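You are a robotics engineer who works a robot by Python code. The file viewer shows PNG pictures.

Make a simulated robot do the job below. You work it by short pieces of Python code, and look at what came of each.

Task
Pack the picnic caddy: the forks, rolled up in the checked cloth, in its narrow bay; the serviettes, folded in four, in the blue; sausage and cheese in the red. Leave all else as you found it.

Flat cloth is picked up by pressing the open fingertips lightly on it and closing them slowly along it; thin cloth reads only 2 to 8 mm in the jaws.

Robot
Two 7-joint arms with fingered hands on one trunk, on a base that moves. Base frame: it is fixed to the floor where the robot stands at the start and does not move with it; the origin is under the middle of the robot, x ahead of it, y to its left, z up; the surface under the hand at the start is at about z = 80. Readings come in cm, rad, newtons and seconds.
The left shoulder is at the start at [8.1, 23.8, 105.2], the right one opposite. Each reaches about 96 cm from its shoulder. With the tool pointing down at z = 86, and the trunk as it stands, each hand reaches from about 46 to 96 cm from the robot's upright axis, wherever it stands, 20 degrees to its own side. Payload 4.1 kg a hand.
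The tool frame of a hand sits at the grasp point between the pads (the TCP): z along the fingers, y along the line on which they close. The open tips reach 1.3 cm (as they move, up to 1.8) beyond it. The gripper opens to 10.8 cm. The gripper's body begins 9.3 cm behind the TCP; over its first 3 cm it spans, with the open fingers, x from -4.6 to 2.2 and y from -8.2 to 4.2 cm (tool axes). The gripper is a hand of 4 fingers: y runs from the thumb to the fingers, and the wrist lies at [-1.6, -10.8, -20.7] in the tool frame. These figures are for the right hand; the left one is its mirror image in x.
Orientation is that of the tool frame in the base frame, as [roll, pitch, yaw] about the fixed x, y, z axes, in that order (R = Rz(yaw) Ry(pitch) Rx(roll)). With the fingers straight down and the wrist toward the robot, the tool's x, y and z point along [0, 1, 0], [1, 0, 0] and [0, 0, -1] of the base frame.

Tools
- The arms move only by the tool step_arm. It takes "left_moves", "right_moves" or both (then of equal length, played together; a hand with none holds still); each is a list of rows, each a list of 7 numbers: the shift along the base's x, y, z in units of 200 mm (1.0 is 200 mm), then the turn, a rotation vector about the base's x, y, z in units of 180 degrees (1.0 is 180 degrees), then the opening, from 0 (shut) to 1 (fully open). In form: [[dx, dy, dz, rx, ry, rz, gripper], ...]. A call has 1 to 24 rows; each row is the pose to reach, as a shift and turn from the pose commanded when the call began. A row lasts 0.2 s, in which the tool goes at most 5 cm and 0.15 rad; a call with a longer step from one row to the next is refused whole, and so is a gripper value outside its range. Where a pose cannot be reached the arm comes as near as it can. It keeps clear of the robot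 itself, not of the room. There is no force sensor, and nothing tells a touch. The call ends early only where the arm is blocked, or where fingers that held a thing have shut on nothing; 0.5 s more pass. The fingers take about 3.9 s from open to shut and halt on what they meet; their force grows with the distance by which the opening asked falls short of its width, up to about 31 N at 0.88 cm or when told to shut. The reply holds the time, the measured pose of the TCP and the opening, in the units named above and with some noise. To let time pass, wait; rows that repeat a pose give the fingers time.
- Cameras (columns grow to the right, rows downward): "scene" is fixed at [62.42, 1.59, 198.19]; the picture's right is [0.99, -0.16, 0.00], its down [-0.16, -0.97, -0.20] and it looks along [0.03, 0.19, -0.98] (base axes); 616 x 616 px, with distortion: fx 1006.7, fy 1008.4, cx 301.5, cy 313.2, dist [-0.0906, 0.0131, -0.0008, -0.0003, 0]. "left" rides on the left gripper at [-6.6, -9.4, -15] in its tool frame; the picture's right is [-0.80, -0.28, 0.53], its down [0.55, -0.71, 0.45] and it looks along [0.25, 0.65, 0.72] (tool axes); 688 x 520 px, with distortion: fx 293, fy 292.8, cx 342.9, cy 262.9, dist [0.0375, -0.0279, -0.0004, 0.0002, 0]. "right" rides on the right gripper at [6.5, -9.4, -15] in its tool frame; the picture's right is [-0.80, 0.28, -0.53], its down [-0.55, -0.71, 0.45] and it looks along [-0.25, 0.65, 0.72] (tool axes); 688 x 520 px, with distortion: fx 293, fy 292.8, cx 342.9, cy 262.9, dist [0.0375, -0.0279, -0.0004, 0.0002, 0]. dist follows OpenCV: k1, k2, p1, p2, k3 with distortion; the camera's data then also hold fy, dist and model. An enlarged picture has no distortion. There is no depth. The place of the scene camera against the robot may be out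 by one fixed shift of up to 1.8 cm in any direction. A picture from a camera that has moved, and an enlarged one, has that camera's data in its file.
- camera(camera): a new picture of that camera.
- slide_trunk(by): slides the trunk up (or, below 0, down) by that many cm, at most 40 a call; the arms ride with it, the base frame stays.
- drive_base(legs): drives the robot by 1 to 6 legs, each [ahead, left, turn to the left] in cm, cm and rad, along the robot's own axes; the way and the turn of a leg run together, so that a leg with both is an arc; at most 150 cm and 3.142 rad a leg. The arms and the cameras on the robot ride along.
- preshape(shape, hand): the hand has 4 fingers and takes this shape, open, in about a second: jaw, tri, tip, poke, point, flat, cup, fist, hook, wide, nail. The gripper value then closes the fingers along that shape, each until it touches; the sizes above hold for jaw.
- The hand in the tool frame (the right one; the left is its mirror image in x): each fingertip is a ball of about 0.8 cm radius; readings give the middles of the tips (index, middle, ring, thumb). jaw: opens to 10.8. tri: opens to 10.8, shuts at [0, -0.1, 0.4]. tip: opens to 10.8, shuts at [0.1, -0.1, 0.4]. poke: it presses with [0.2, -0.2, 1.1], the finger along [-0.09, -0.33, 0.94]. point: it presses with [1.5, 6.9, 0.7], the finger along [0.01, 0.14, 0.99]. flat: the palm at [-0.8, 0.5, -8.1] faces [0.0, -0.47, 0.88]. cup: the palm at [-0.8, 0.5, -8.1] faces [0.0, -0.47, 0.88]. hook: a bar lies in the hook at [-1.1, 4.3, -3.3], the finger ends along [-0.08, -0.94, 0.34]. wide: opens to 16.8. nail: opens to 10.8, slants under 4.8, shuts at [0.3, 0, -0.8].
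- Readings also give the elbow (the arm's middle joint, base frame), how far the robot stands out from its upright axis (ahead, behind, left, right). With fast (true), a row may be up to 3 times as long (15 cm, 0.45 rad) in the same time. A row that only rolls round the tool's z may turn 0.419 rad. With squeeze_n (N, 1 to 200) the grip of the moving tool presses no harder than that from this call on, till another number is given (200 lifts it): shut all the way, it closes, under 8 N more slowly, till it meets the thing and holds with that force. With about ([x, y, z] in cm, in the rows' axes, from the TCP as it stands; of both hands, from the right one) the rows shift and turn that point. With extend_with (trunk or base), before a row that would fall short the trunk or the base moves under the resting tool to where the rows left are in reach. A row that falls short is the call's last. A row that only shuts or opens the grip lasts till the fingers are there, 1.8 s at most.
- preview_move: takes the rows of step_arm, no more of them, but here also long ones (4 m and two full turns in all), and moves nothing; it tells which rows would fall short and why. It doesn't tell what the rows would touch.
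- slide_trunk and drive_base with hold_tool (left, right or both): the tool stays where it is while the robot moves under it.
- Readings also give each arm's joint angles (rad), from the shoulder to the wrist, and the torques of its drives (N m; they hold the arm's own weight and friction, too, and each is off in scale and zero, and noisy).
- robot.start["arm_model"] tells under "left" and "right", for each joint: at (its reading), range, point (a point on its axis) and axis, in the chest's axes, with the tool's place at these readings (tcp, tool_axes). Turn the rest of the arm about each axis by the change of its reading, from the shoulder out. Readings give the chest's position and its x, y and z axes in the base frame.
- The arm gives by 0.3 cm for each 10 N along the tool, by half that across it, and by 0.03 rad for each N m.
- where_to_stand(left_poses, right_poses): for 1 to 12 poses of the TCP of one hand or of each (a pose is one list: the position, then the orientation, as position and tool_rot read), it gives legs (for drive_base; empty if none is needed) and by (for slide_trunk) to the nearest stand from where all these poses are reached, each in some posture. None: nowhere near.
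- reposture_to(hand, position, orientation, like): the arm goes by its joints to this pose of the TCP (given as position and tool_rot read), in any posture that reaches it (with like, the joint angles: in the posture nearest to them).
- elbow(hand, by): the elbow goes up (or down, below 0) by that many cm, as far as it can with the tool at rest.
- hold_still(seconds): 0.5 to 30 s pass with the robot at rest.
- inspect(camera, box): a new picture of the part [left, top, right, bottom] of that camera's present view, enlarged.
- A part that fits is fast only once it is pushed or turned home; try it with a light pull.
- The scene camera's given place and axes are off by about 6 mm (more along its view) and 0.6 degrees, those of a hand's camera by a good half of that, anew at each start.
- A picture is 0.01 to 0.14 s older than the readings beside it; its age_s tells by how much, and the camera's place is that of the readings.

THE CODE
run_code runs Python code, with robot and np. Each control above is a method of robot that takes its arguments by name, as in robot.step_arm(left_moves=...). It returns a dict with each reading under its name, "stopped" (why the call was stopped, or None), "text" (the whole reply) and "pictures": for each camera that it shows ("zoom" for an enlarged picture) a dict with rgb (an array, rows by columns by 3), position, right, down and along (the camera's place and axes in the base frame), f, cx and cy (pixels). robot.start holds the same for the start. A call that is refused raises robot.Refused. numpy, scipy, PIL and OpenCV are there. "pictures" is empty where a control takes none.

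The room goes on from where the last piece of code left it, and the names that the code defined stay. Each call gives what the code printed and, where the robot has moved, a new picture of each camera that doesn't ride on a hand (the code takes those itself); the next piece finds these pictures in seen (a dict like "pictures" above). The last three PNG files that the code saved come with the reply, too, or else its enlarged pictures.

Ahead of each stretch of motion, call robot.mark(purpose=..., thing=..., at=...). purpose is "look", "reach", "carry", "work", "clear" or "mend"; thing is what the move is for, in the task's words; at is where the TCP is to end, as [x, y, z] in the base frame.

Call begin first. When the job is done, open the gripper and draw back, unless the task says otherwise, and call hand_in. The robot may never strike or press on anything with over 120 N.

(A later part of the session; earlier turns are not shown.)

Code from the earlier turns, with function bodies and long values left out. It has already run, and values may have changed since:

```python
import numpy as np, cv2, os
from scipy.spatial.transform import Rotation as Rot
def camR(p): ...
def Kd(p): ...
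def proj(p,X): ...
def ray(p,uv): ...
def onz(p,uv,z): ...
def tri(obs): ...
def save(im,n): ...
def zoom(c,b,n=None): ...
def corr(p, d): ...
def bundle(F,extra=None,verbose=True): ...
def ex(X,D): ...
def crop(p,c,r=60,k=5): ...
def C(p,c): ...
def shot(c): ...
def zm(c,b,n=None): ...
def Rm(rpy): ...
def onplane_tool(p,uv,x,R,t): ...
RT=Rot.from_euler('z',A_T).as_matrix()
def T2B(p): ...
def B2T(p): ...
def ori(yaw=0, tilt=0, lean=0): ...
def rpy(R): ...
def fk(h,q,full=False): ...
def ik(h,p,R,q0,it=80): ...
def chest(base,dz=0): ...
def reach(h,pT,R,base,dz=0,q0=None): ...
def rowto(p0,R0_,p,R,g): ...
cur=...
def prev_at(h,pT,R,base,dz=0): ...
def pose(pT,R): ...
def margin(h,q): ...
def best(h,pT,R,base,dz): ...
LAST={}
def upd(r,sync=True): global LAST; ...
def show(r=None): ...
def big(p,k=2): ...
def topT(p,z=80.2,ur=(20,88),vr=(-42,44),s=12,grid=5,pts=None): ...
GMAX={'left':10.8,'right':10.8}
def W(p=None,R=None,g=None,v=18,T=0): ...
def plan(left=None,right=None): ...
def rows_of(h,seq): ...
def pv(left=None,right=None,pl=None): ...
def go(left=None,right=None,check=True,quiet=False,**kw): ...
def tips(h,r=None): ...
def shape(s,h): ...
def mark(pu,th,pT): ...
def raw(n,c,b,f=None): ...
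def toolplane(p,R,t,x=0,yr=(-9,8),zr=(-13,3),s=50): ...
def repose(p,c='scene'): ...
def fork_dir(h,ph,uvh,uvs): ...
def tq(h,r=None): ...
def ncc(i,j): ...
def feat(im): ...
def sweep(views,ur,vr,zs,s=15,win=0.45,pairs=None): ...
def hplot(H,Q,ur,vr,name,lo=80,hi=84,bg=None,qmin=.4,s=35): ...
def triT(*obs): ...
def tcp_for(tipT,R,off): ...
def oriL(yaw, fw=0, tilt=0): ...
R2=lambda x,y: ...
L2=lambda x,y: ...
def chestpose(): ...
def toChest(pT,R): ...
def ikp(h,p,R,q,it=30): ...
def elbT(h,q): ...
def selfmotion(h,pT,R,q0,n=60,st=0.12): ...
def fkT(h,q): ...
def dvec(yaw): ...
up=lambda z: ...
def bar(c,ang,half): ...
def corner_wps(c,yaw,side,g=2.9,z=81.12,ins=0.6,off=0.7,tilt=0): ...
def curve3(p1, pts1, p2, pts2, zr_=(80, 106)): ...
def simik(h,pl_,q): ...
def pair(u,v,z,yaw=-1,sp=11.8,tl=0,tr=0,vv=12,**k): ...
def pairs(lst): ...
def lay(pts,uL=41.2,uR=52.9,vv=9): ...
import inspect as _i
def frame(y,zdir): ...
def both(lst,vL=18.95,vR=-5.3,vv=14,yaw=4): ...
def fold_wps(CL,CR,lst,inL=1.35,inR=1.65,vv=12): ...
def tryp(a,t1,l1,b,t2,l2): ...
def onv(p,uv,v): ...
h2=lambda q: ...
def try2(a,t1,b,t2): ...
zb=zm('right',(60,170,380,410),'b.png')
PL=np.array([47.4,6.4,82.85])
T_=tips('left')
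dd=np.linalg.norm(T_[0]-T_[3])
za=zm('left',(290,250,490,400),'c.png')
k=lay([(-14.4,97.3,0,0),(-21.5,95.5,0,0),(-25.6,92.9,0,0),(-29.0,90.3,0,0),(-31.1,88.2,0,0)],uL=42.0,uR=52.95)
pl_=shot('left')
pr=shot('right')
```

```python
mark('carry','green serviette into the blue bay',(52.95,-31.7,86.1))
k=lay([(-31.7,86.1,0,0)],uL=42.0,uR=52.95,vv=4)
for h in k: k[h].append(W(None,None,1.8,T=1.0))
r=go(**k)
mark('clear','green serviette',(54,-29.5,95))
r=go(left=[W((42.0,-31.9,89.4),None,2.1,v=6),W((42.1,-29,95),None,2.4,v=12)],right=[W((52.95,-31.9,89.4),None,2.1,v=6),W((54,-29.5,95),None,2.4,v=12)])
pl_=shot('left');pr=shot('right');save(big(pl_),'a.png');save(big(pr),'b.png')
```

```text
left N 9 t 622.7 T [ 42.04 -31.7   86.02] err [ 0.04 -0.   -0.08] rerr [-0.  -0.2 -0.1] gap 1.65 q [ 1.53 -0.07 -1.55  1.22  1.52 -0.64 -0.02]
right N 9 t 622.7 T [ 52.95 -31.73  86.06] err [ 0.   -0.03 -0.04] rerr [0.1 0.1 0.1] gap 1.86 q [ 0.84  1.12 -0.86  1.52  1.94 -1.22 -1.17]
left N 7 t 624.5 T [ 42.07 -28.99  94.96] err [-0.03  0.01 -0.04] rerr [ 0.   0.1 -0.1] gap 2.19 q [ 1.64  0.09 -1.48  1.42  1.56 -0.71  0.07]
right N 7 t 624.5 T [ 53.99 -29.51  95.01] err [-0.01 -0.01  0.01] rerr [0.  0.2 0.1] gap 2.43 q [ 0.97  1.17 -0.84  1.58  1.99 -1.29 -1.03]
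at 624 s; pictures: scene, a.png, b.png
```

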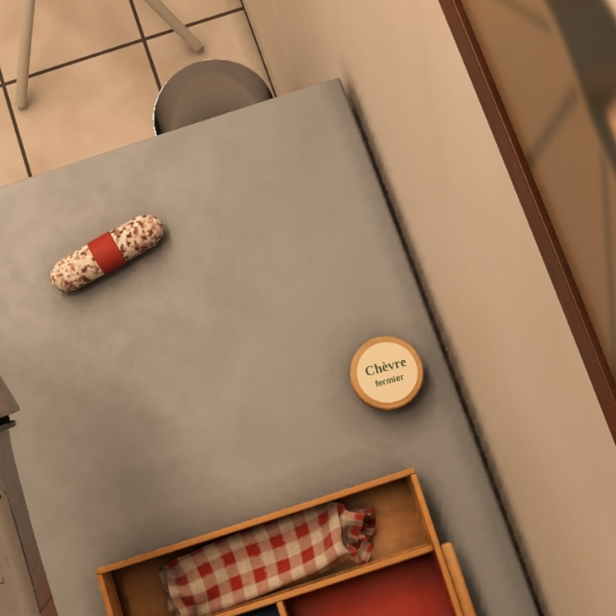

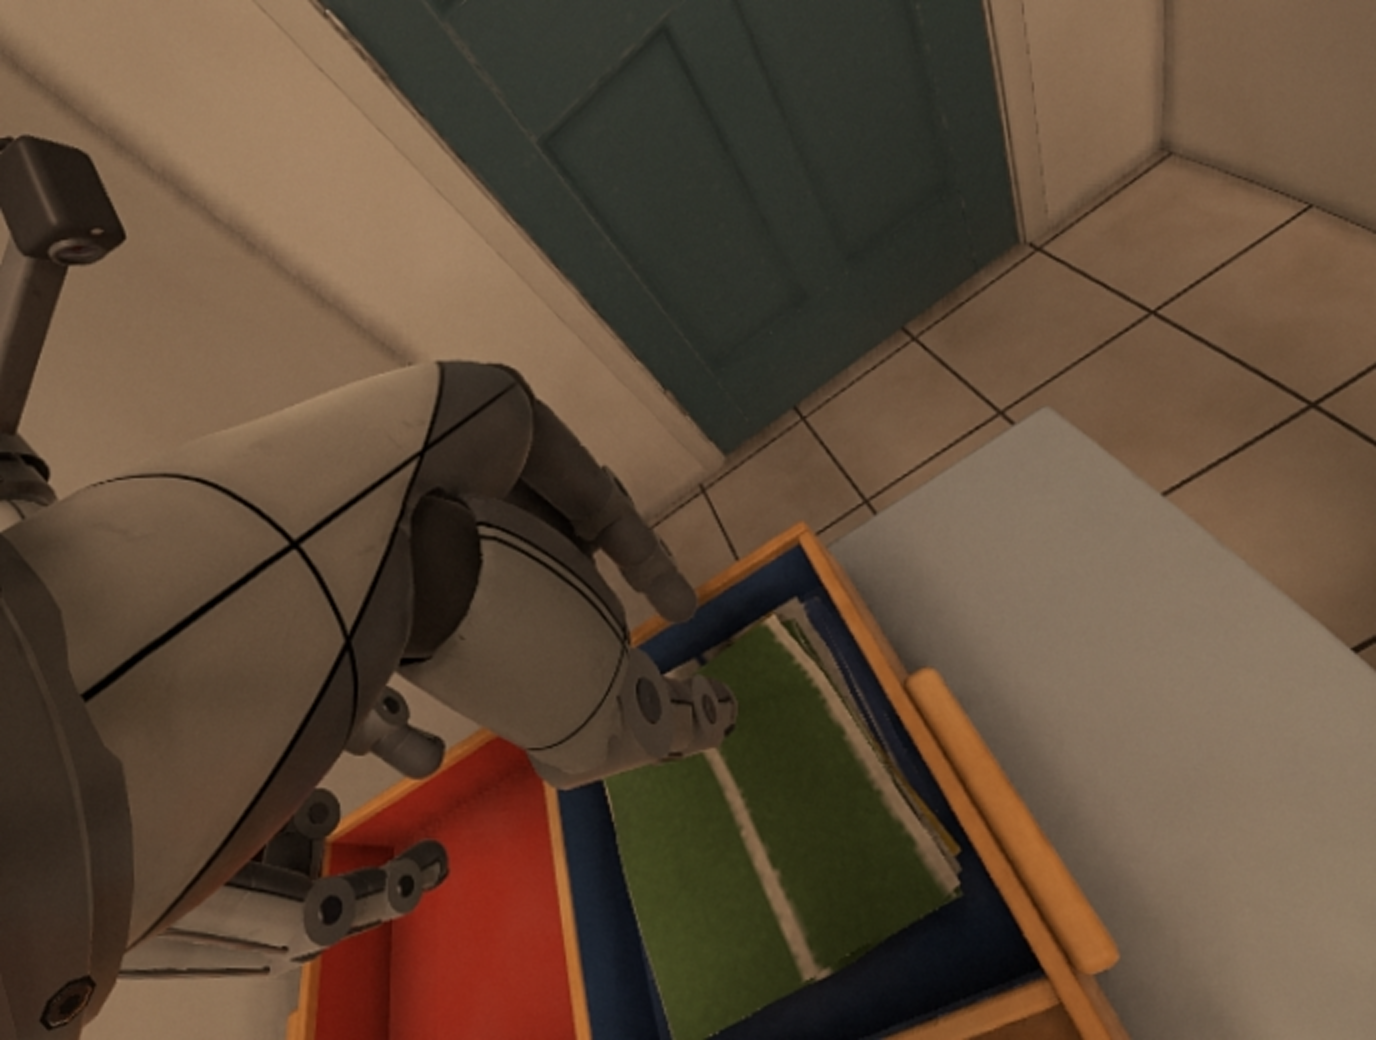

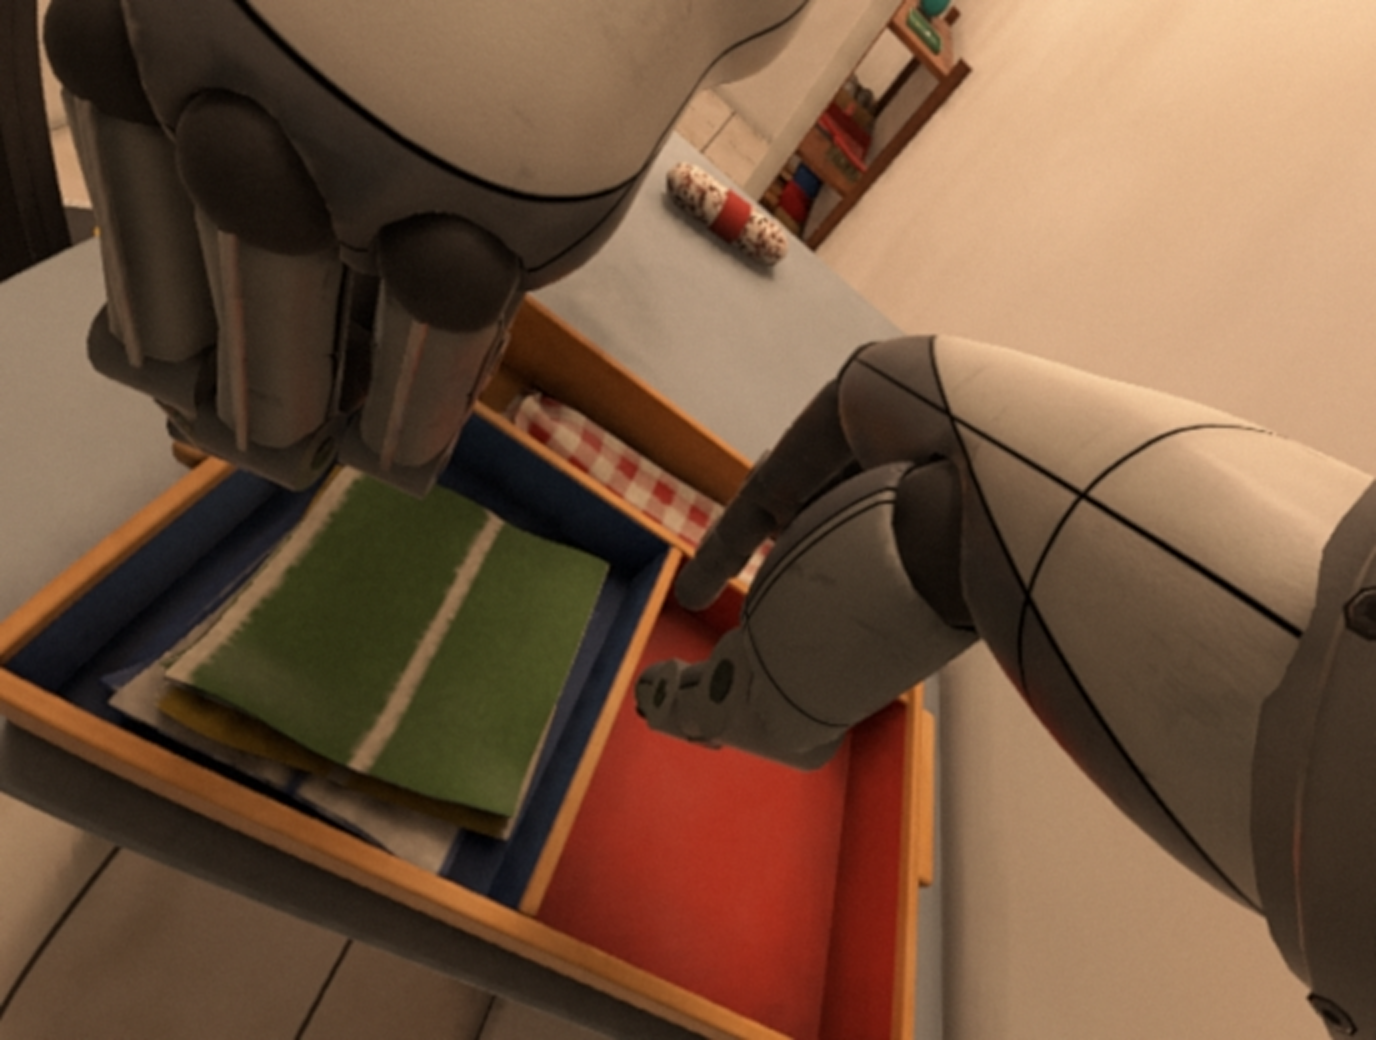

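```python
print(LAST['text'][:2500])
zs=zm('scene',(35,190,185,310),'a.png')
zk=zm('scene',(330,315,450,435),'b.png')
print('sausage ends',[B2T(onz(zs,q,82.1)).round(2) for q in [(0,0)]])
for nm,q in [('red near-left',(683,560)),('red near-right',(537,915))]: print(nm,B2T(onz(pr,h2(q),86.35)).round(1))
for nm,q in [('far-right',(330,843)),('near-right',(545,745))]: print(nm,B2T(onz(pl_,h2(q),86.35)).round(1))
zr=zm('scene',(260,460,480,616),'c.png')
```

```text
time: 624.5
left_position: [46.34, -21.51, 94.96]
left_tool_rot: [3.142, 0.002, 0.15]
left_finger_gap: 2.19
left_shape: tip
left_fingertips: [[0.05, 1.86, 0.33], [0.83, -0.33, -5.01], [2.72, -0.82, -5.93], [0.04, -1.95, 0.37]]
left_joint angles: [1.641, 0.087, -1.48, 1.422, 1.564, -0.71, 0.066]
left_joint torques: [22.57, 6.19, 10.37, -0.81, -0.88, 0.75, -0.02]
left_elbow: [32.8, 20.8, 122.6]
right_position: [58.18, -20.02, 95.01]
right_tool_rot: [-3.142, -0.004, -2.988]
right_finger_gap: 2.43
right_shape: tip
right_fingertips: [[0.01, 1.91, 0.39], [-0.94, -0.3, -5.11], [-2.76, -0.66, -6.06], [-0.03, -1.99, 0.25]]
right_joint angles: [0.969, 1.168, -0.84, 1.583, 1.99, -1.293, -1.033]
right_joint torques: [28.52, 19.17, 17.62, -0.76, -0.08, 0.68, -0.09]
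right_elbow: [30.6, -46.5, 117.3]
left joints allow a turn about the tool's z of: [0.698, -1.396]
right joints allow a turn about the tool's z of: [1.222, -2.269]
trunk travel left (down, up): [-71.5, 22.5]
robot x, y, heading: [-10.26, 1.27, 0.178]
stands out: [70.0, 29.0, 31.0, 62.0]
chest position: [-9.68, 0.89, 120.88]
chest axes: [[0.9843, 0.1767, -0.0045], [-0.1767, 0.9843, 0.0025], [0.0048, -0.0017, 1.0]]
sausage ends [array([44.05, 38.  , 82.1 ])]
red near-left [ 56.3 -19.9  86.3]
red near-right [ 55.8 -36.7  86.3]
far-right [ 72.8 -36.6  86.3]
near-right [ 55.3 -34.1  86.3]
at 624 s; pictures: a.png, b.png, c.png
```

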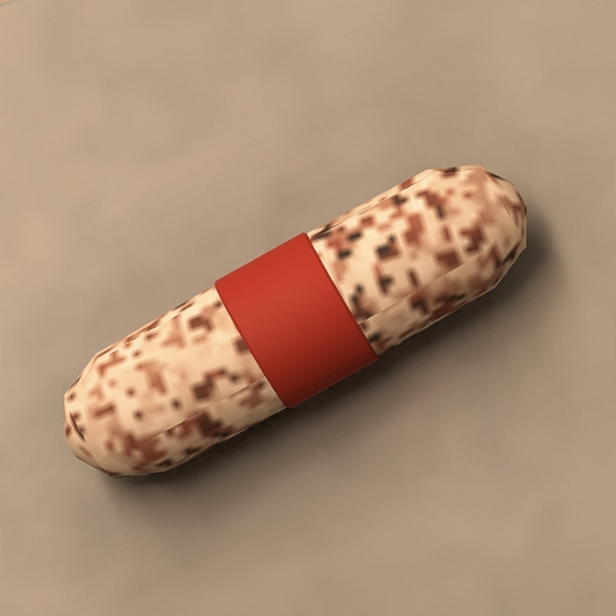

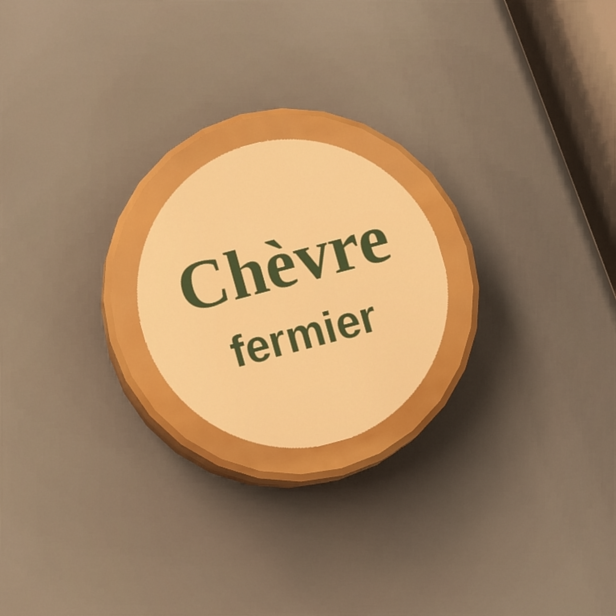

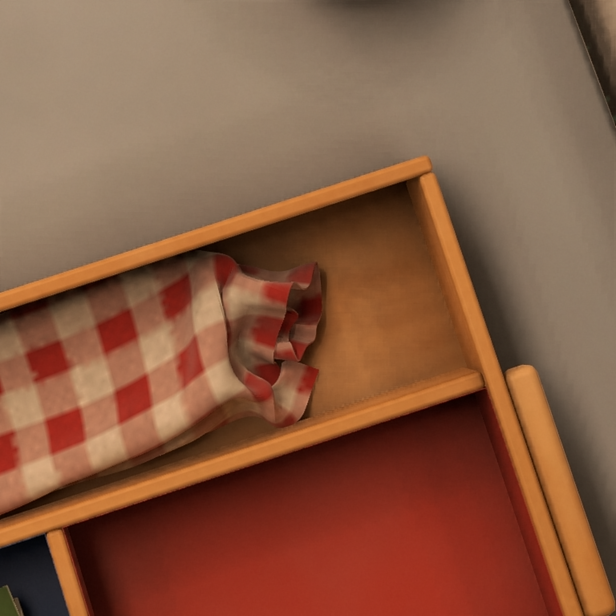

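```python
f=lambda p,q,z:B2T(onz(p,q,z)).round(2)
print('red NL',f(zr,(66,531),86.35),'FL',f(zr,(483,392),86.35),'far wall',f(zr,(568,612),86.35),'near wall',f(zr,(92,612),86.35))
print('sausage ends',f(zs,(70,446),82.1),f(zs,(523,205),82.1))
bs=[f(zs,q,82.1) for q in [(216,285),(305,232),(379,354),(287,408)]];print('band',bs,np.mean(bs,0))
print('sides',[f(zs,q,82.1) for q in [(110,347),(170,465),(420,172),(490,288)]])
ck=np.array([f(zk,q,83.6) for q in [(103,295),(288,108),(479,295),(290,478),(156,160),(425,160),(425,425),(158,425)]]);print('cheese',ck.mean(0),np.linalg.norm(ck-ck.mean(0),axis=1))
print('sausage tri',triT((zs,(70,446)),(pr,h2((670,172)))),triT((zs,(523,205)),(pr,h2((785,257)))))
```

```text
red NL [ 56.82 -18.91  86.35] FL [ 73.98 -19.23  86.35] far wall [ 74.22 -28.07  86.35] near wall [ 56.8  -22.1   86.35]
sausage ends [42.23 24.25 82.1 ] [56.9  26.95 82.1 ]
band [array([47.64, 27.53, 82.1 ]), array([50.58, 28.23, 82.1 ]), array([51.56, 23.99, 82.1 ]), array([48.54, 23.31, 82.1 ])] [49.58 25.77 82.1 ]
sides [array([44.17, 26.73, 82.1 ]), array([44.83, 22.77, 82.1 ]), array([54.32, 28.9 , 82.1 ]), array([55.23, 24.85, 82.1 ])]
cheese [76.18  1.34 83.6 ] [4.23 4.21 4.24 4.18 4.26 4.33 4.21 4.24]
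sausage tri (array([42.12, 24.2 , 82.29]), [0.14, 0.14]) (array([56.75, 26.94, 82.26]), [0.16, 0.16])
at 624 s; pictures: none, as the robot has not moved
```

```python
def reach(h,p,R):
    p0,R0_=cur[h];d=(T2B(np.array(p,float))-p0)/20;rv=Rot.from_matrix(R@R0_.T).as_rotvec()/np.pi
    n=8;rows=[[*(d*(i+1)/n),*(rv*(i+1)/n),0.3] for i in range(n)]
    t=robot.preview_move(**{h+'_moves':rows})['text'];return t.split('\n')[0][:330]
print('R sausage',reach('right',(49.55,25.7,82.4),ori(100.6,0)))
print('R sausage t15',reach('right',(49.55,25.7,82.4),ori(100.6,15)))
print('R bay',reach('right',(65.3,-23.6,83),ori(89,15)))
print('R bay hi',reach('right',(65.3,-23.6,92),ori(89,15)))
for yw,tl in [(0,0),(20,0),(20,8),(35,8)]: print('R cheese',yw,tl,reach('right',(76.2,1.35,82.3),ori(yw,tl)))
print('R cheese bay',reach('right',(65.3,-31,83),ori(0,0)))
print('L cheese',reach('left',(76.2,1.35,82.3),ori(-20,0)))
print('L bay',reach('left',(65.3,-23.6,83),ori(-91,0)))
print('L bay v',reach('left',(61,-27.5,83),ori(-1,15)))
```

```text
R sausage right hand would fall short: row 3, 4, 5, 6, 7, 8 (row 3: the arm would meet the other arm; short by 7.1 cm and 0.035 rad; another posture of the arm reaches the last pose; with extend_with the robot looks for a place from which the rows are in reach)
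R sausage t15 right hand would fall short: row 3, 4, 5, 6, 7, 8 (row 3: the arm would meet the other arm; short by 4.7 cm and 0.017 rad; another posture of the arm reaches the last pose; with extend_with the robot looks for a place from which the rows are in reach)
R bay right hand would fall short: row 8 (row 8: the arm is stretched; short by 0.6 cm and 0.0 rad; the last pose is in reach with the trunk moved by -5.0 cm; with extend_with the robot looks for a place from which the rows are in reach)
R bay hi every row is in reach
R cheese 0 0 right hand would fall short: row 4, 5, 6, 7, 8 (row 4: the arm would meet the other arm; short by 1.6 cm and 0.052 rad; another posture of the arm reaches the last pose; with extend_with the robot looks for a place from which the rows are in reach)
R cheese 20 0 right hand would fall short: row 5, 6, 7, 8 (row 5: the arm would meet the other arm; short by 3.3 cm and 0.087 rad; the last pose is in reach with the trunk moved by -5.0 cm; with extend_with the robot looks for a place from which the rows are in reach)
R cheese 20 8 right hand would fall short: row 5, 6, 7, 8 (row 5: the arm would meet the other arm; short by 3.3 cm and 0.087 rad; another posture of the arm reaches the last pose; with extend_with the robot looks for a place from which the rows are in reach)
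R cheese 35 8 right hand would fall short: row 6, 7, 8 (row 6: the arm would meet the other arm; short by 4.9 cm and 0.105 rad; another posture of the arm reaches the last pose; with extend_with the robot looks for a place from which the rows are in reach)
R cheese bay right hand would fall short: row 7, 8 (row 7: joint 3, 5 at its end (1 is at the shoulder); short by 0.9 cm and 0.105 rad; the last pose is in reach with the trunk moved by -10.0 cm; with extend_with the robot looks for a place from which the rows are in reach)
L cheese every row is in reach
L bay left hand would fall short: row 5, 6, 7, 8 (row 5: the arm would meet the robot's body; short by 1.3 cm and 0.0 rad; no clear posture reaches the last pose from here; it does with the base 20.0 cm ahead and 0.0 to the left; with extend_with the robot looks for a place from which the rows are in reach)
L bay v left hand would fall short: row 8 (row 8: the arm would meet the robot's body; short by 2.7 cm and 0.192 rad; no clear posture reaches the last pose from here; it does with the base 0.0 cm ahead and -10.0 to the left; with extend_with the robot looks for a place from which the rows are in reach)
at 624 s; pictures: scene
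```

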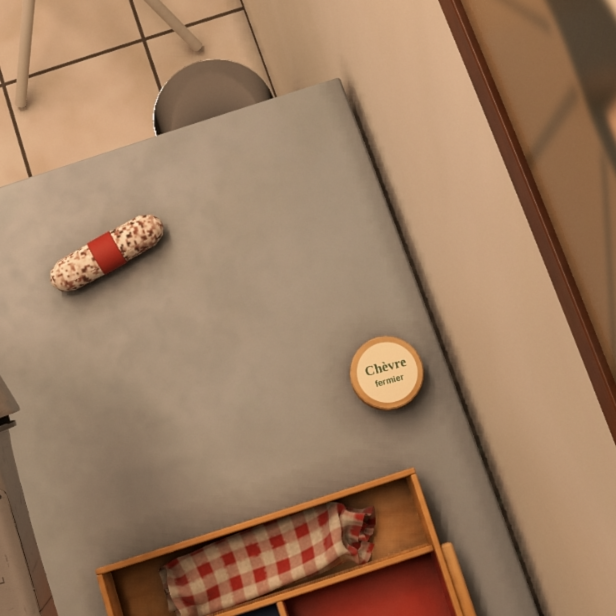

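```python
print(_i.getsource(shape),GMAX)
S=np.array([49.55,25.72,82.2]);ys=100.6
Rs_=ori(ys,8);xt=RT.T@Rs_[:,0];zt=RT.T@Rs_[:,2]
GS=S+0.6*xt-0.1*zt
Lw=[W((41,-8,100),ori(-72),3,v=24),W((42,22,105),ori(-42),7,v=24),W((44,43,107),ori(-20),10.8,v=24),W(T=.3)]
Rw=[W((54,-19,97),ori(89),None),W((53,1,98),ori(94,4),7),W(GS+np.array([.3,-7,14.6]),ori(99,7),7),W(GS+up(14.5),Rs_,7,v=14)]
print(GS,pv(Lw,Rw)[2][:300])
o={h:simik(h,plan(Lw,Rw),np.array(LAST[h+'_joint angles'])) for h in ('left','right')};print([(o[h][-1],o[h][:,5].max(),o[h][:,5].min()) for h in o])
```

```text
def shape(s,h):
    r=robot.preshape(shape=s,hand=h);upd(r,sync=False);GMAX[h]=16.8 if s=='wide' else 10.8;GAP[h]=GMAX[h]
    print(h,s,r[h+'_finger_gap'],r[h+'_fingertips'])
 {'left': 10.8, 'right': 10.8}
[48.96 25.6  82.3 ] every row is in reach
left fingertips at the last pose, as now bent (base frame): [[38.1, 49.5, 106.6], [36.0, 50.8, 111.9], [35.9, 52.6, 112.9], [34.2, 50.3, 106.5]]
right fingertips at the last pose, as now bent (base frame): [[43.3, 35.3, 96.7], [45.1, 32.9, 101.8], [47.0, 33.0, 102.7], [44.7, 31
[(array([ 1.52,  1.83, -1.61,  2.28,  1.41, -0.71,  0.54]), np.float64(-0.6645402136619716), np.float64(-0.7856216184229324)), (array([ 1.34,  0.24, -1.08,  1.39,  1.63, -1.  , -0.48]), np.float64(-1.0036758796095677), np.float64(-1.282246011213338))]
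at 624 s; pictures: scene
```

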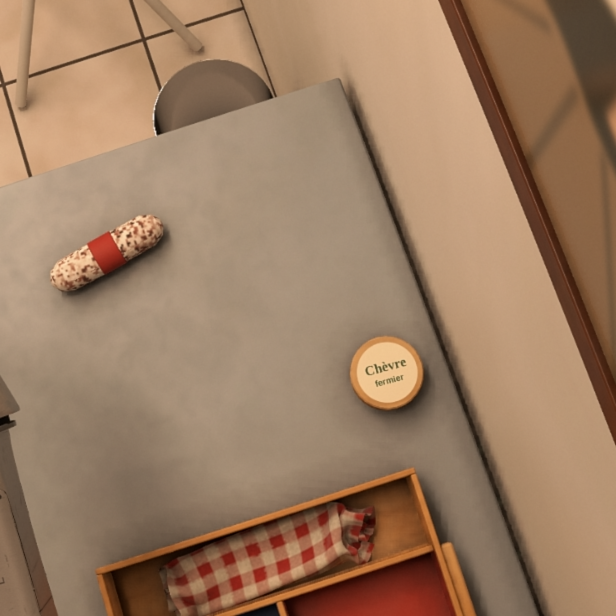

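```python
mark('reach','sausage',GS)
shape('jaw','right')
Lw=[W((41,-8,100),ori(-72),4.5,v=24),W((42,22,105),ori(-42),8,v=24),W((44,43,107),ori(-20),10.2,v=24),W(None,None,10.8,T=.3)]
Rw=[W((54,-19,97),ori(89),10),W((53,1,98),ori(94,4),8),W(GS+np.array([.3,-7,14.6]),ori(99,7),7),W(GS+up(14.5),Rs_,6.6,v=14)]
r=go(Lw,Rw)
r=robot.slide_trunk(by=-9);upd(r);print(r['stopped']);show();print(tips('right'))
pr=shot('right');save(big(pr),'a.png');pl_=shot('left');save(big(pl_),'b.png')
```

```text
right jaw 10.18 [[0.71, 5.83, 0.51], [-1.04, 5.62, 0.48], [-2.83, 5.74, 0.09], [-0.63, -5.96, 0.18]]
left N 23 t 631.3 T [ 44.03  43.06 106.93] err [ 0.03  0.06 -0.07] rerr [-0.3 -0.1  0.1] gap 10.6 q [ 1.45  1.83 -1.51  2.3   1.4  -0.73  0.57]
right N 23 t 631.3 T [48.97 25.66 96.86] err [0.   0.06 0.06] rerr [-0.   0.1 -0.1] gap 6.61 q [ 1.34  0.26 -1.09  1.42  1.64 -0.99 -0.47]
None
t 633.0 stopped None base [-10.26, 1.27, 0.178] chest z 111.84
left T [44.   43.07 98.07] rot [3.138, 0.005, 1.393] gap 10.6 q [ 1.49  1.83 -1.56  2.3   1.4  -0.73  0.56] elbow [  3.  63. 125.]
right T [48.99 25.63 87.93] rot [3.002, -0.002, -2.789] gap 6.61 q [ 1.34  0.26 -1.08  1.42  1.64 -0.99 -0.47] elbow [ 37. -18. 105.]
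[[47.58 29.49 88.11]
 [49.19 29.82 88.05]
 [50.88 30.07 88.5 ]
 [50.09 21.78 87.05]]
at 633 s; pictures: scene, a.png, b.png
```

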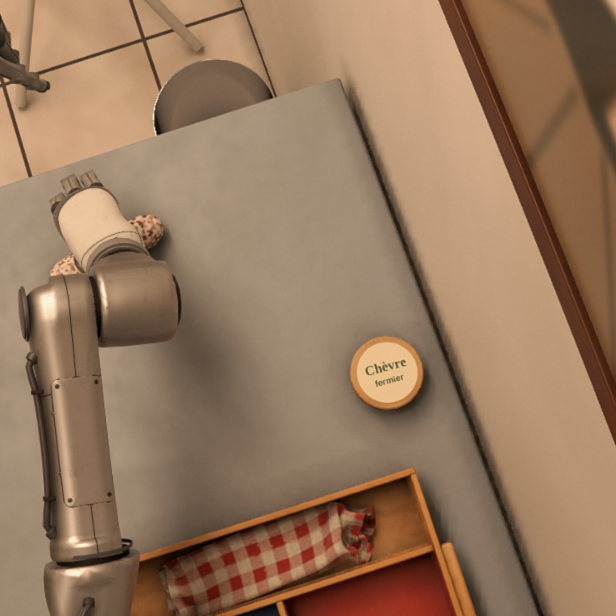

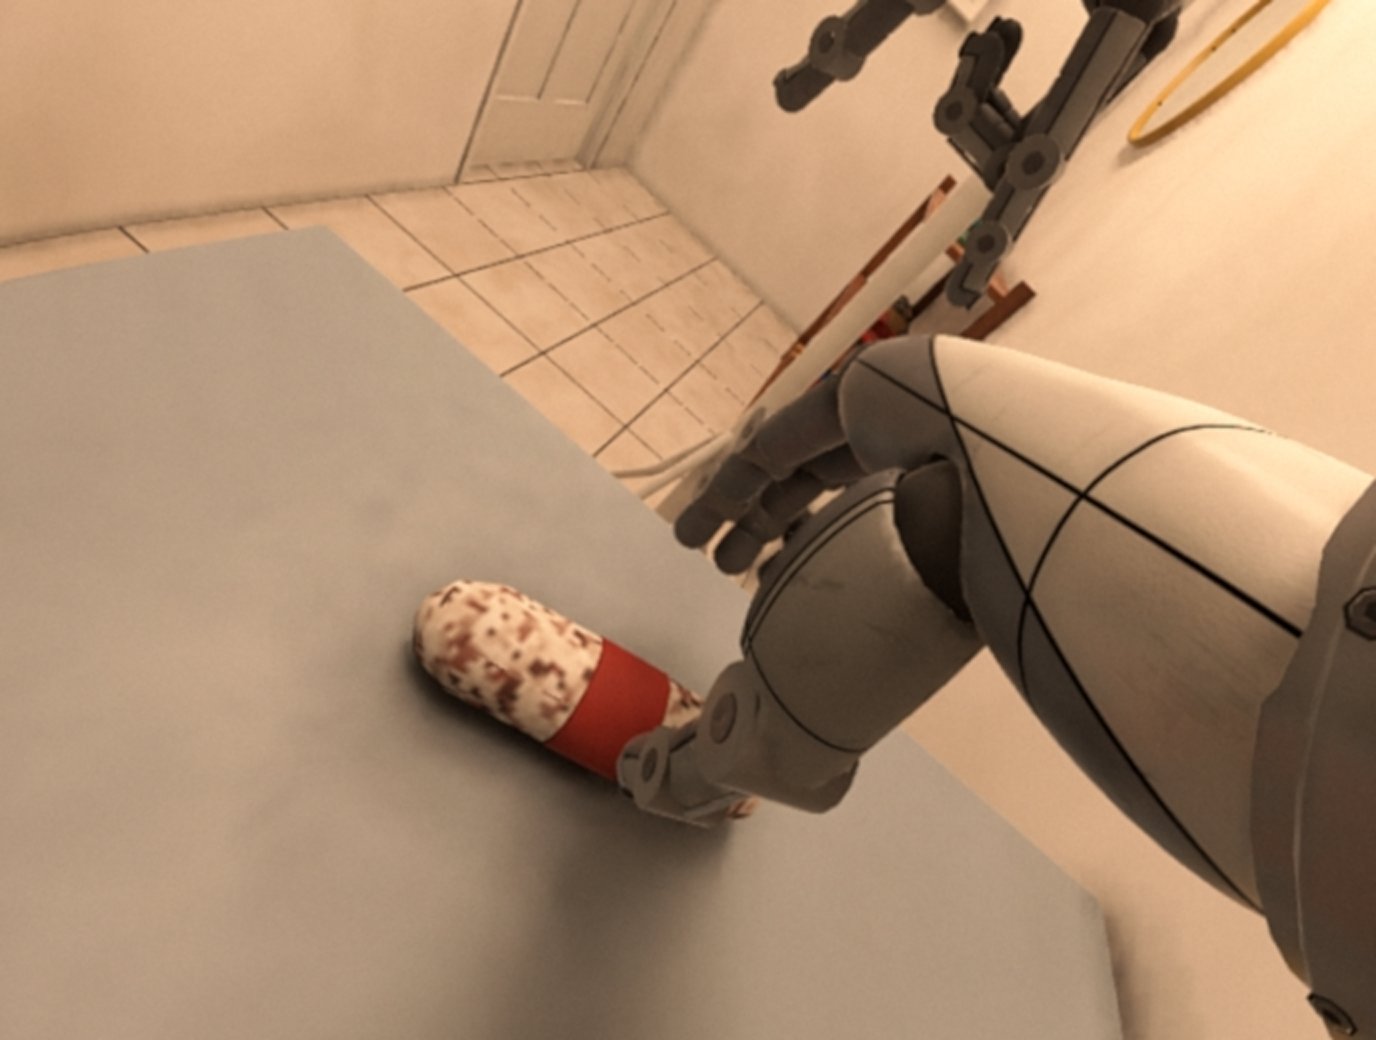

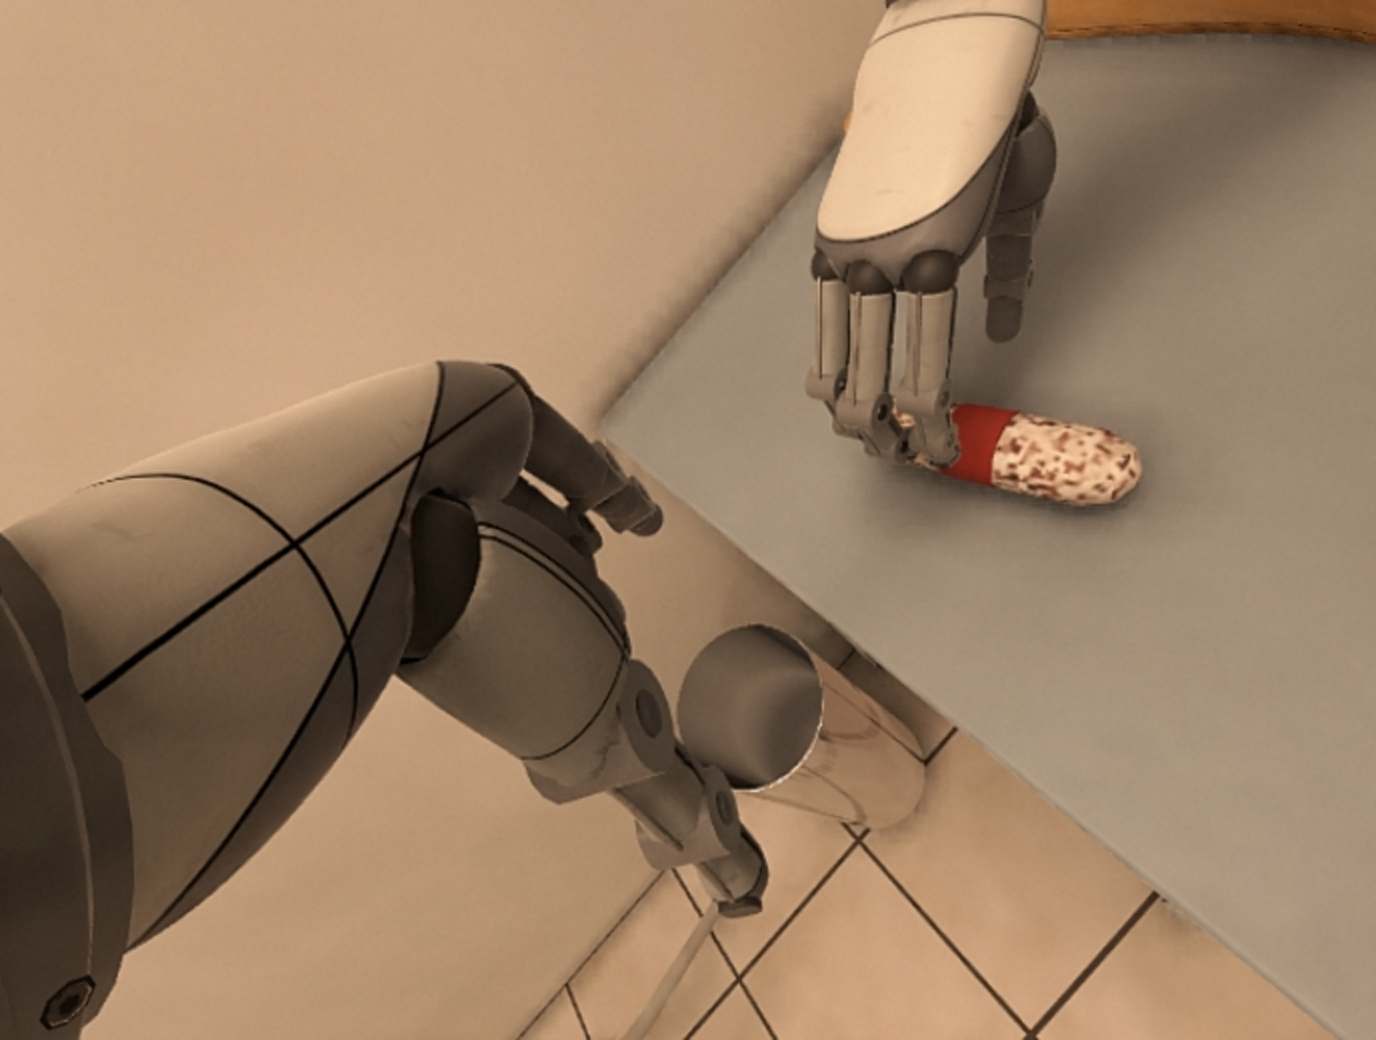

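```python
print('near end',triT((pr,h2((424,612))),(pl_,h2((1138,468)))), proj(pr,T2B(S))*2, proj(pl_,T2B(S))*2)
mark('reach','sausage',GS)
r=go(right=[W(GS+up(1.5),Rs_,6.4,v=9),W(GS,None,6.0,v=5),W(None,None,2.8,T=1.3),W(None,None,2.6,T=.4)],squeeze_n=15);print(tips('right'))
pr=shot('right');save(big(pr),'a.png');c=proj(pl_,T2B(S));za=zm('left',(c[0]-100,c[1]-90,c[0]+100,c[1]+60),'b.png')
```

```text
near end (array([42.35, 23.97, 82.47]), [0.2, 0.2]) [611.11 709.67] [984.1 442.9]
right N 14 t 636.9 T [48.95 25.6  82.23] err [-0.02  0.01 -0.07] rerr [-0.   0.2 -0.1] gap 3.74 q [ 1.26  0.22 -1.12  1.38  1.59 -0.95 -0.53]
[[47.65 28.14 82.19]
 [49.47 28.4  82.24]
 [51.23 28.69 82.6 ]
 [49.62 23.33 81.47]]
at 637 s; pictures: scene, a.png, b.png
```

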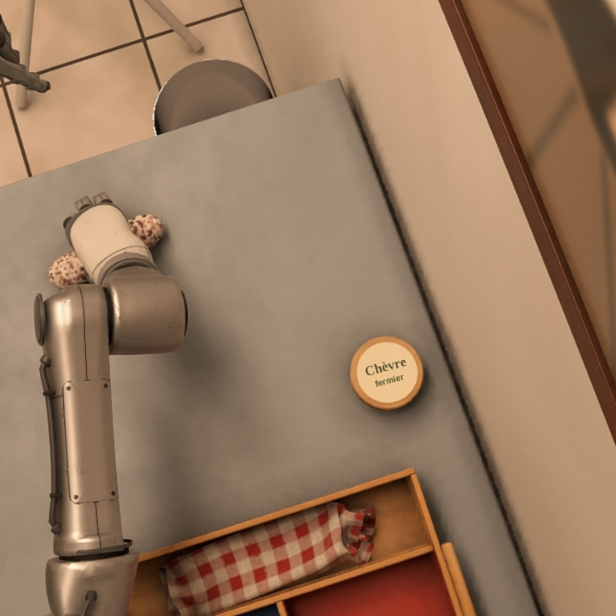

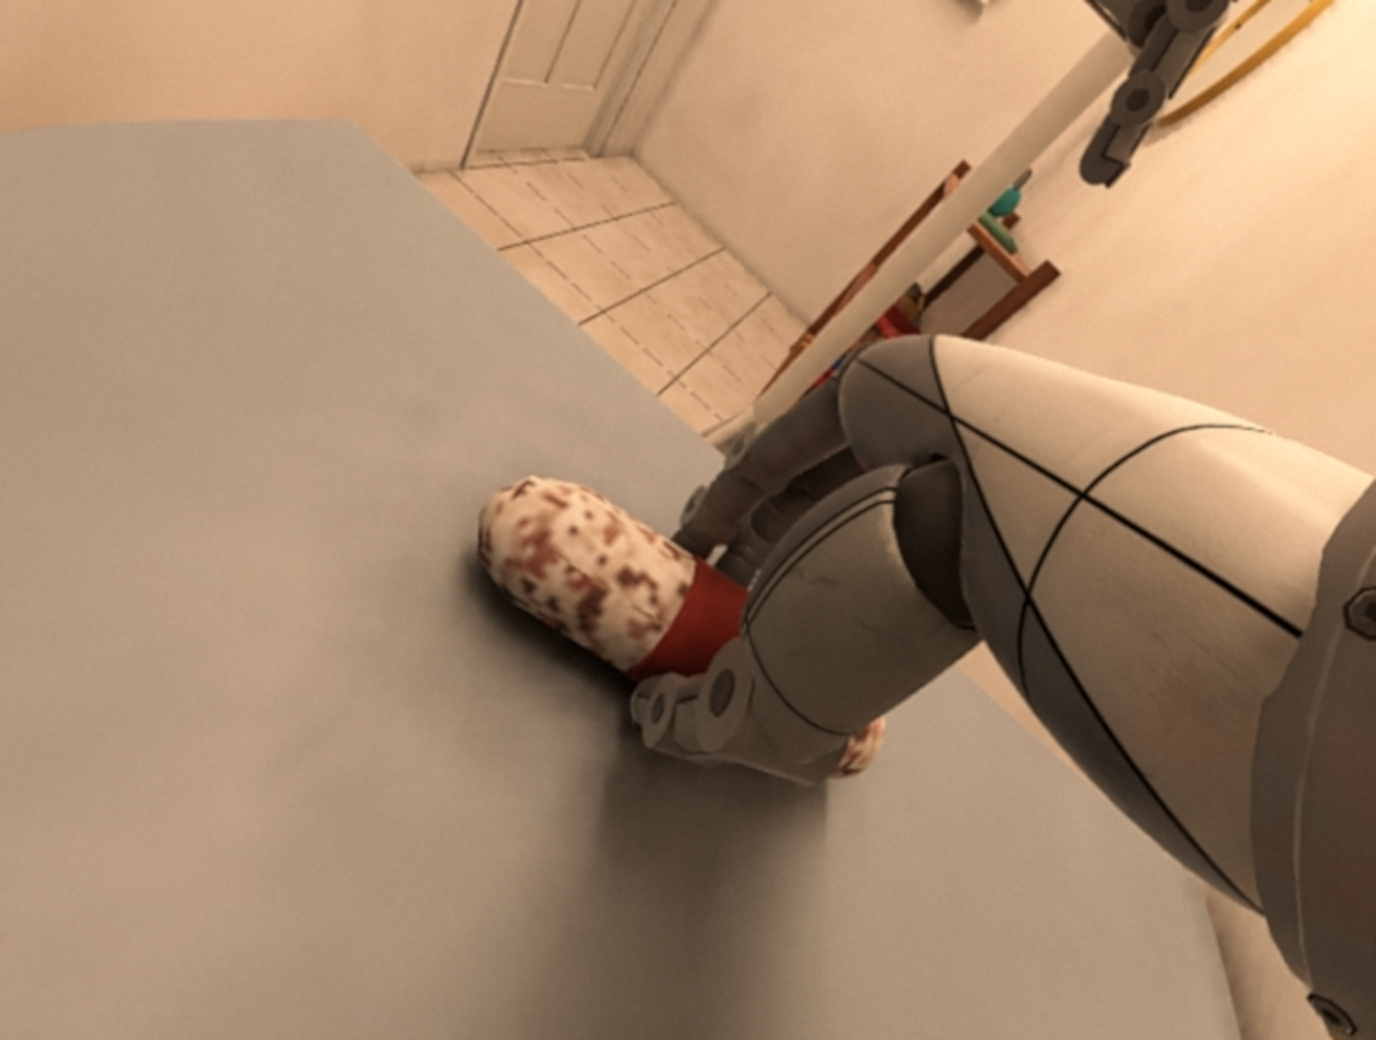

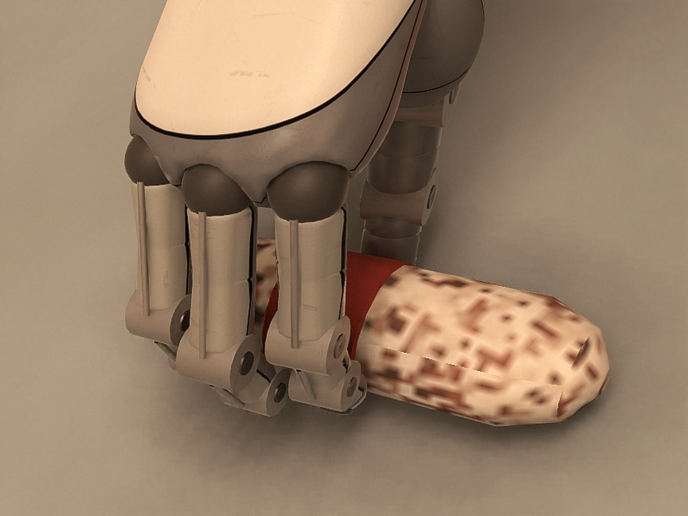

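```python
zs=zm('scene',(35,175,185,310),'a.png')
def toTool(pT,h='right'): return (cur[h][1].T@(T2B(np.array(pT))-cur[h][0])).round(2)
print('ends',f(zs,(62,455),82.2),f(zs,(525,245),82.2))
```

```text
ends [42.2  24.92 82.2 ] [56.88 26.64 82.2 ]
at 637 s; pictures: a.png
```

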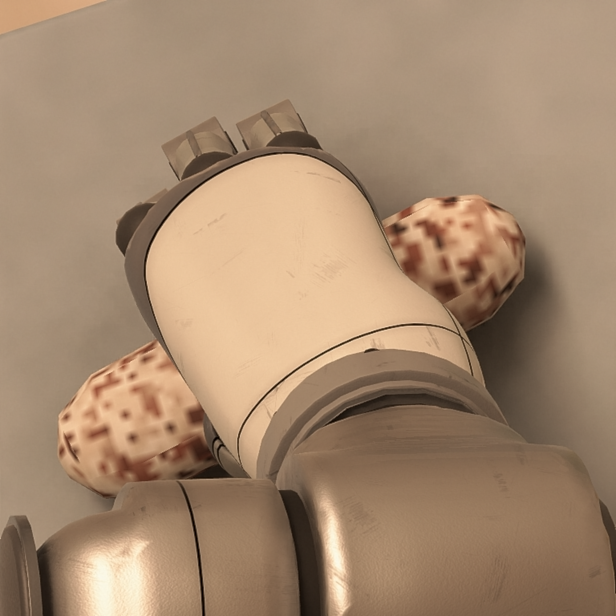

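```python
for nm,a,b in [('mid PIP',(190,133),(205,372)),('ring PIP',(262,115),(147,328))]:
    X,e=triT((zs,a),(za,b));print(nm,X,e,toTool(X))
E1,e=triT((zs,(64,450)),(za,(607,372)));print(E1,e,toTool(E1))
E2=f(zs,(523,232),82.2);print(E2,toTool(E2))
print([f(zs,q,82.2) for q in [(105,365),(150,342),(115,495),(175,478),(390,214),(440,197),(470,328)]])
```

```text
mid PIP [49.06 31.38 86.95] [0.03, 0.03] [-1.16  6.26 -3.82]
ring PIP [51.24 31.12 87.43] [0.11, 0.11] [-3.25  5.68 -4.38]
[42.26 24.79 82.8 ] [0.15, 0.15] [ 6.74  0.51 -0.43]
[56.94 27.03 82.2 ] [-8.1  -0.07  0.09]
[array([44.15, 27.12, 82.2 ]), array([45.59, 27.36, 82.2 ]), array([43.33, 23.28, 82.2 ]), array([45.12, 23.2 , 82.2 ]), array([53.39, 28.82, 82.2 ]), array([54.94, 28.85, 82.2 ]), array([54.6 , 24.75, 82.2 ])]
at 637 s; pictures: none, as the robot has not moved
```

```python
Sc=np.array([-0.68,0.2,-0.15]);Rp=ori(91.2,15)
def tcp_for(c,R,off): return np.array(c,float)-RT.T@R@off
PP=tcp_for((65.3,-24.4,82.9),Rp,Sc);print(PP)
ww=[W(GS+np.array([0.3,-0.8,5]),None,v=12),W((54,12,92.5),ori(97,11),v=20),W((62,-14,93.5),ori(93,14),v=20),W(PP+up(8),Rp,v=14)]
print(pv(right=ww+[W(PP)])[2][:200])
o=simik('right',plan(None,ww+[W(PP)]),np.array(LAST['right_joint angles']));print(o[-1],o[:,5].max())
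mark('carry','sausage into the red bay',PP)
r=go(right=ww);print(tips('right'))
pr=shot('right');save(big(pr),'a.png');zr=zm('scene',(260,460,480,616),'c.png')
```

```text
[ 64.62 -24.57  82.7 ]
every row is in reach
right fingertips at the last pose, as now bent (base frame): [[66.5, -10.8, 82.9], [68.3, -10.5, 82.9], [70.0, -10.3, 83.3], [68.4, -15.5, 81.7]]
[ 1.12  0.72 -0.7   0.73  2.01 -1.53 -1.47] -0.971555322283391
right N 18 t 641.7 T [ 64.66 -24.6   90.59] err [ 0.03 -0.03 -0.11] rerr [-0.2 -0.2  0.4] gap 3.76 q [ 1.17  0.83 -0.7   0.9   2.06 -1.55 -1.31]
[[ 63.76 -22.01  90.84]
 [ 65.61 -21.94  90.92]
 [ 67.3  -21.85  91.19]
 [ 64.91 -26.97  89.79]]
at 642 s; pictures: scene, a.png, c.png
```

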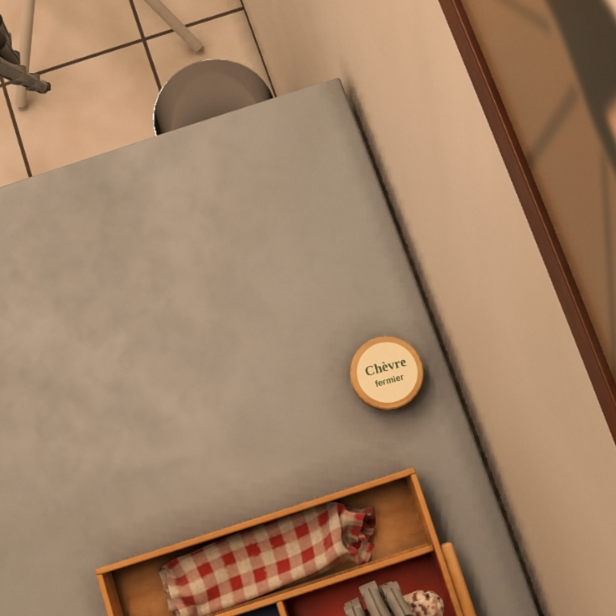

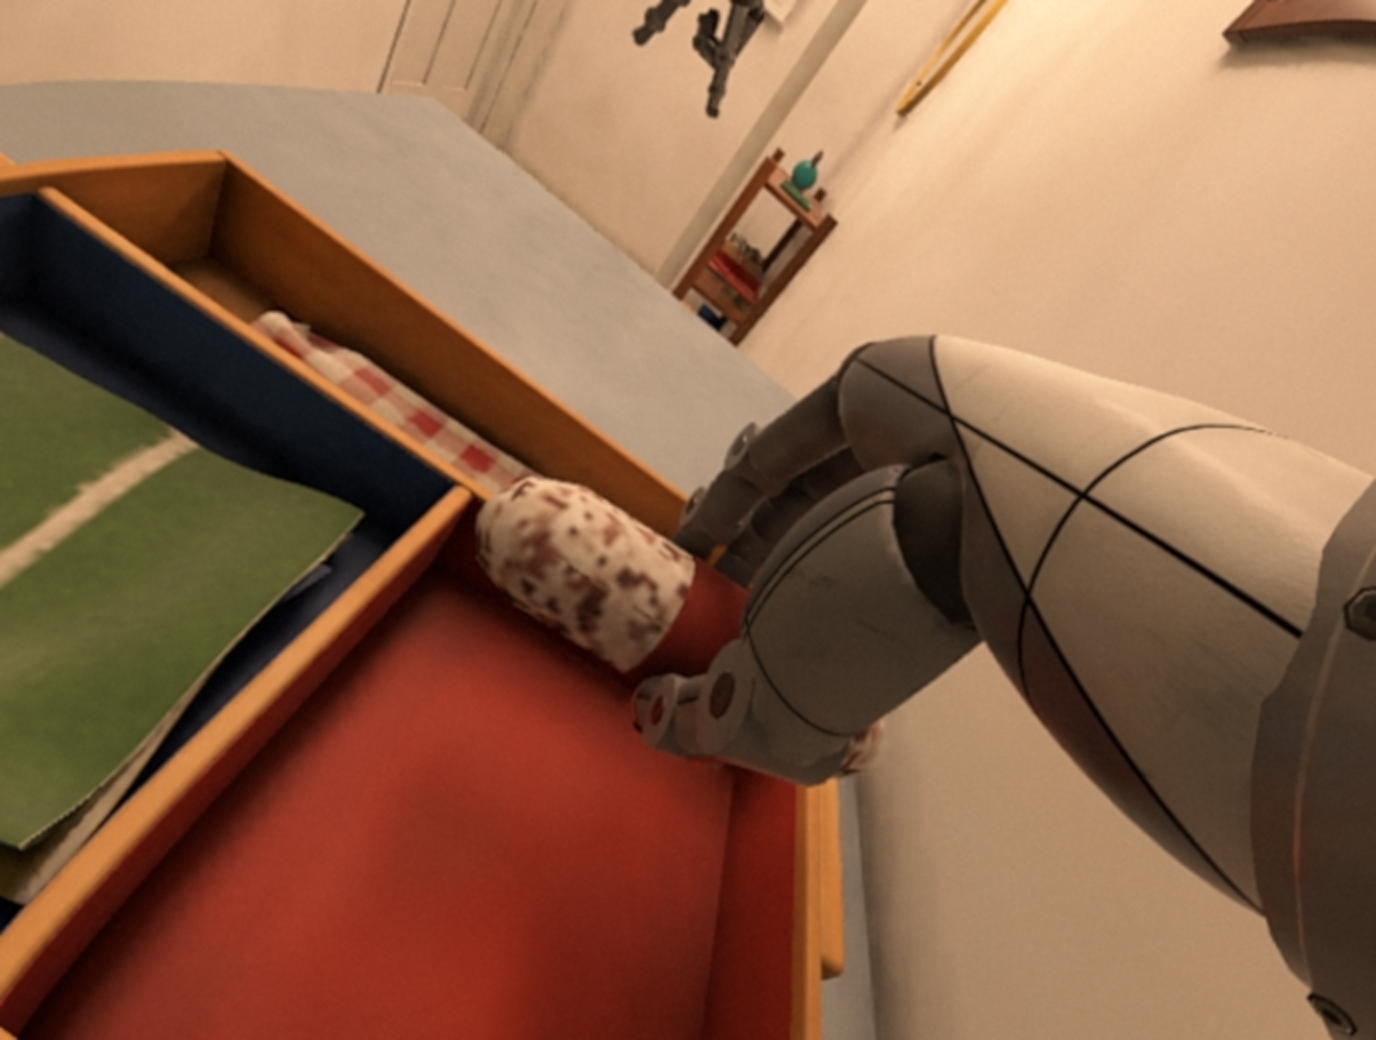

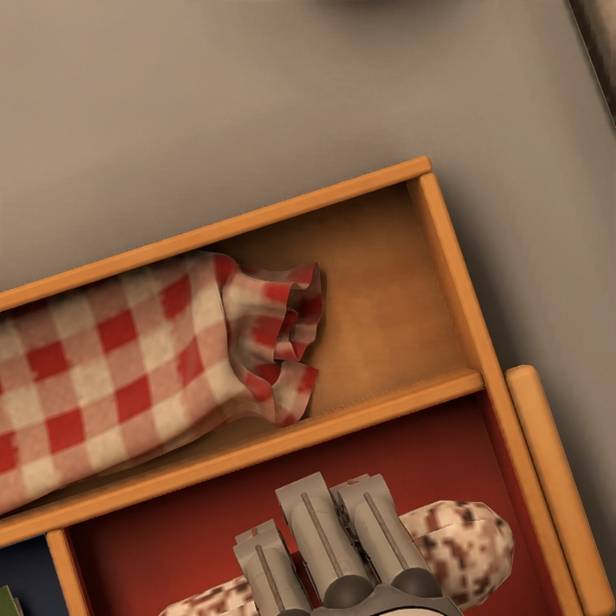

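```python
print('mid PIP',f(zr,(298,480),96.1),'far end',f(zr,(514,548),90.8))
print('NL corner',triT((zr,(66,531)),(pr,h2((471,497)))),f(pr,h2((471,497)),86.35))
print('floor NL',f(pr,h2((428,568)),80.7),'far floor edge',f(pr,h2((733,770)),80.7),f(pr,h2((703,1030)),80.7),'far rim',f(pr,h2((796,790)),86.35),f(pr,h2((792,1030)),86.35))
print('near rim',f(pr,h2((5,1003)),86.35),'near floor',f(pr,h2((25,1030)),80.7))
```

```text
mid PIP [ 65.58 -19.13  96.1 ] far end [ 72.61 -24.54  90.8 ]
NL corner (array([ 56.55, -19.  ,  85.49]), [0.23, 0.23]) [ 56.43 -19.96  86.35]
floor NL [ 56.4  -19.19  80.7 ] far floor edge [ 74.15 -19.84  80.7 ] [ 74.09 -30.3   80.7 ] far rim [ 73.26 -23.67  86.35] [ 73.21 -31.29  86.35]
near rim [ 56.17 -36.6   86.35] near floor [ 56.06 -36.44  80.7 ]
at 642 s; pictures: none, as the robot has not moved
```

```python
mark('carry','sausage into the red bay',PP)
r=go(right=[W(PP+up(1.2),v=9),W(PP-up(0.05),v=2.5)]);print(tips('right'))
pr=shot('right');save(big(pr),'a.png')
```

```text
right N 8 t 643.8 T [ 64.61 -24.52  82.92] err [-0.01  0.05  0.27] rerr [-0.1 -0.3  0.3] gap 3.82 q [ 1.1   0.74 -0.68  0.79  2.   -1.52 -1.44]
[[ 63.72 -21.93  83.17]
 [ 65.57 -21.86  83.25]
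 [ 67.25 -21.77  83.53]
 [ 64.9  -26.75  82.13]]
at 644 s; pictures: scene, a.png
```

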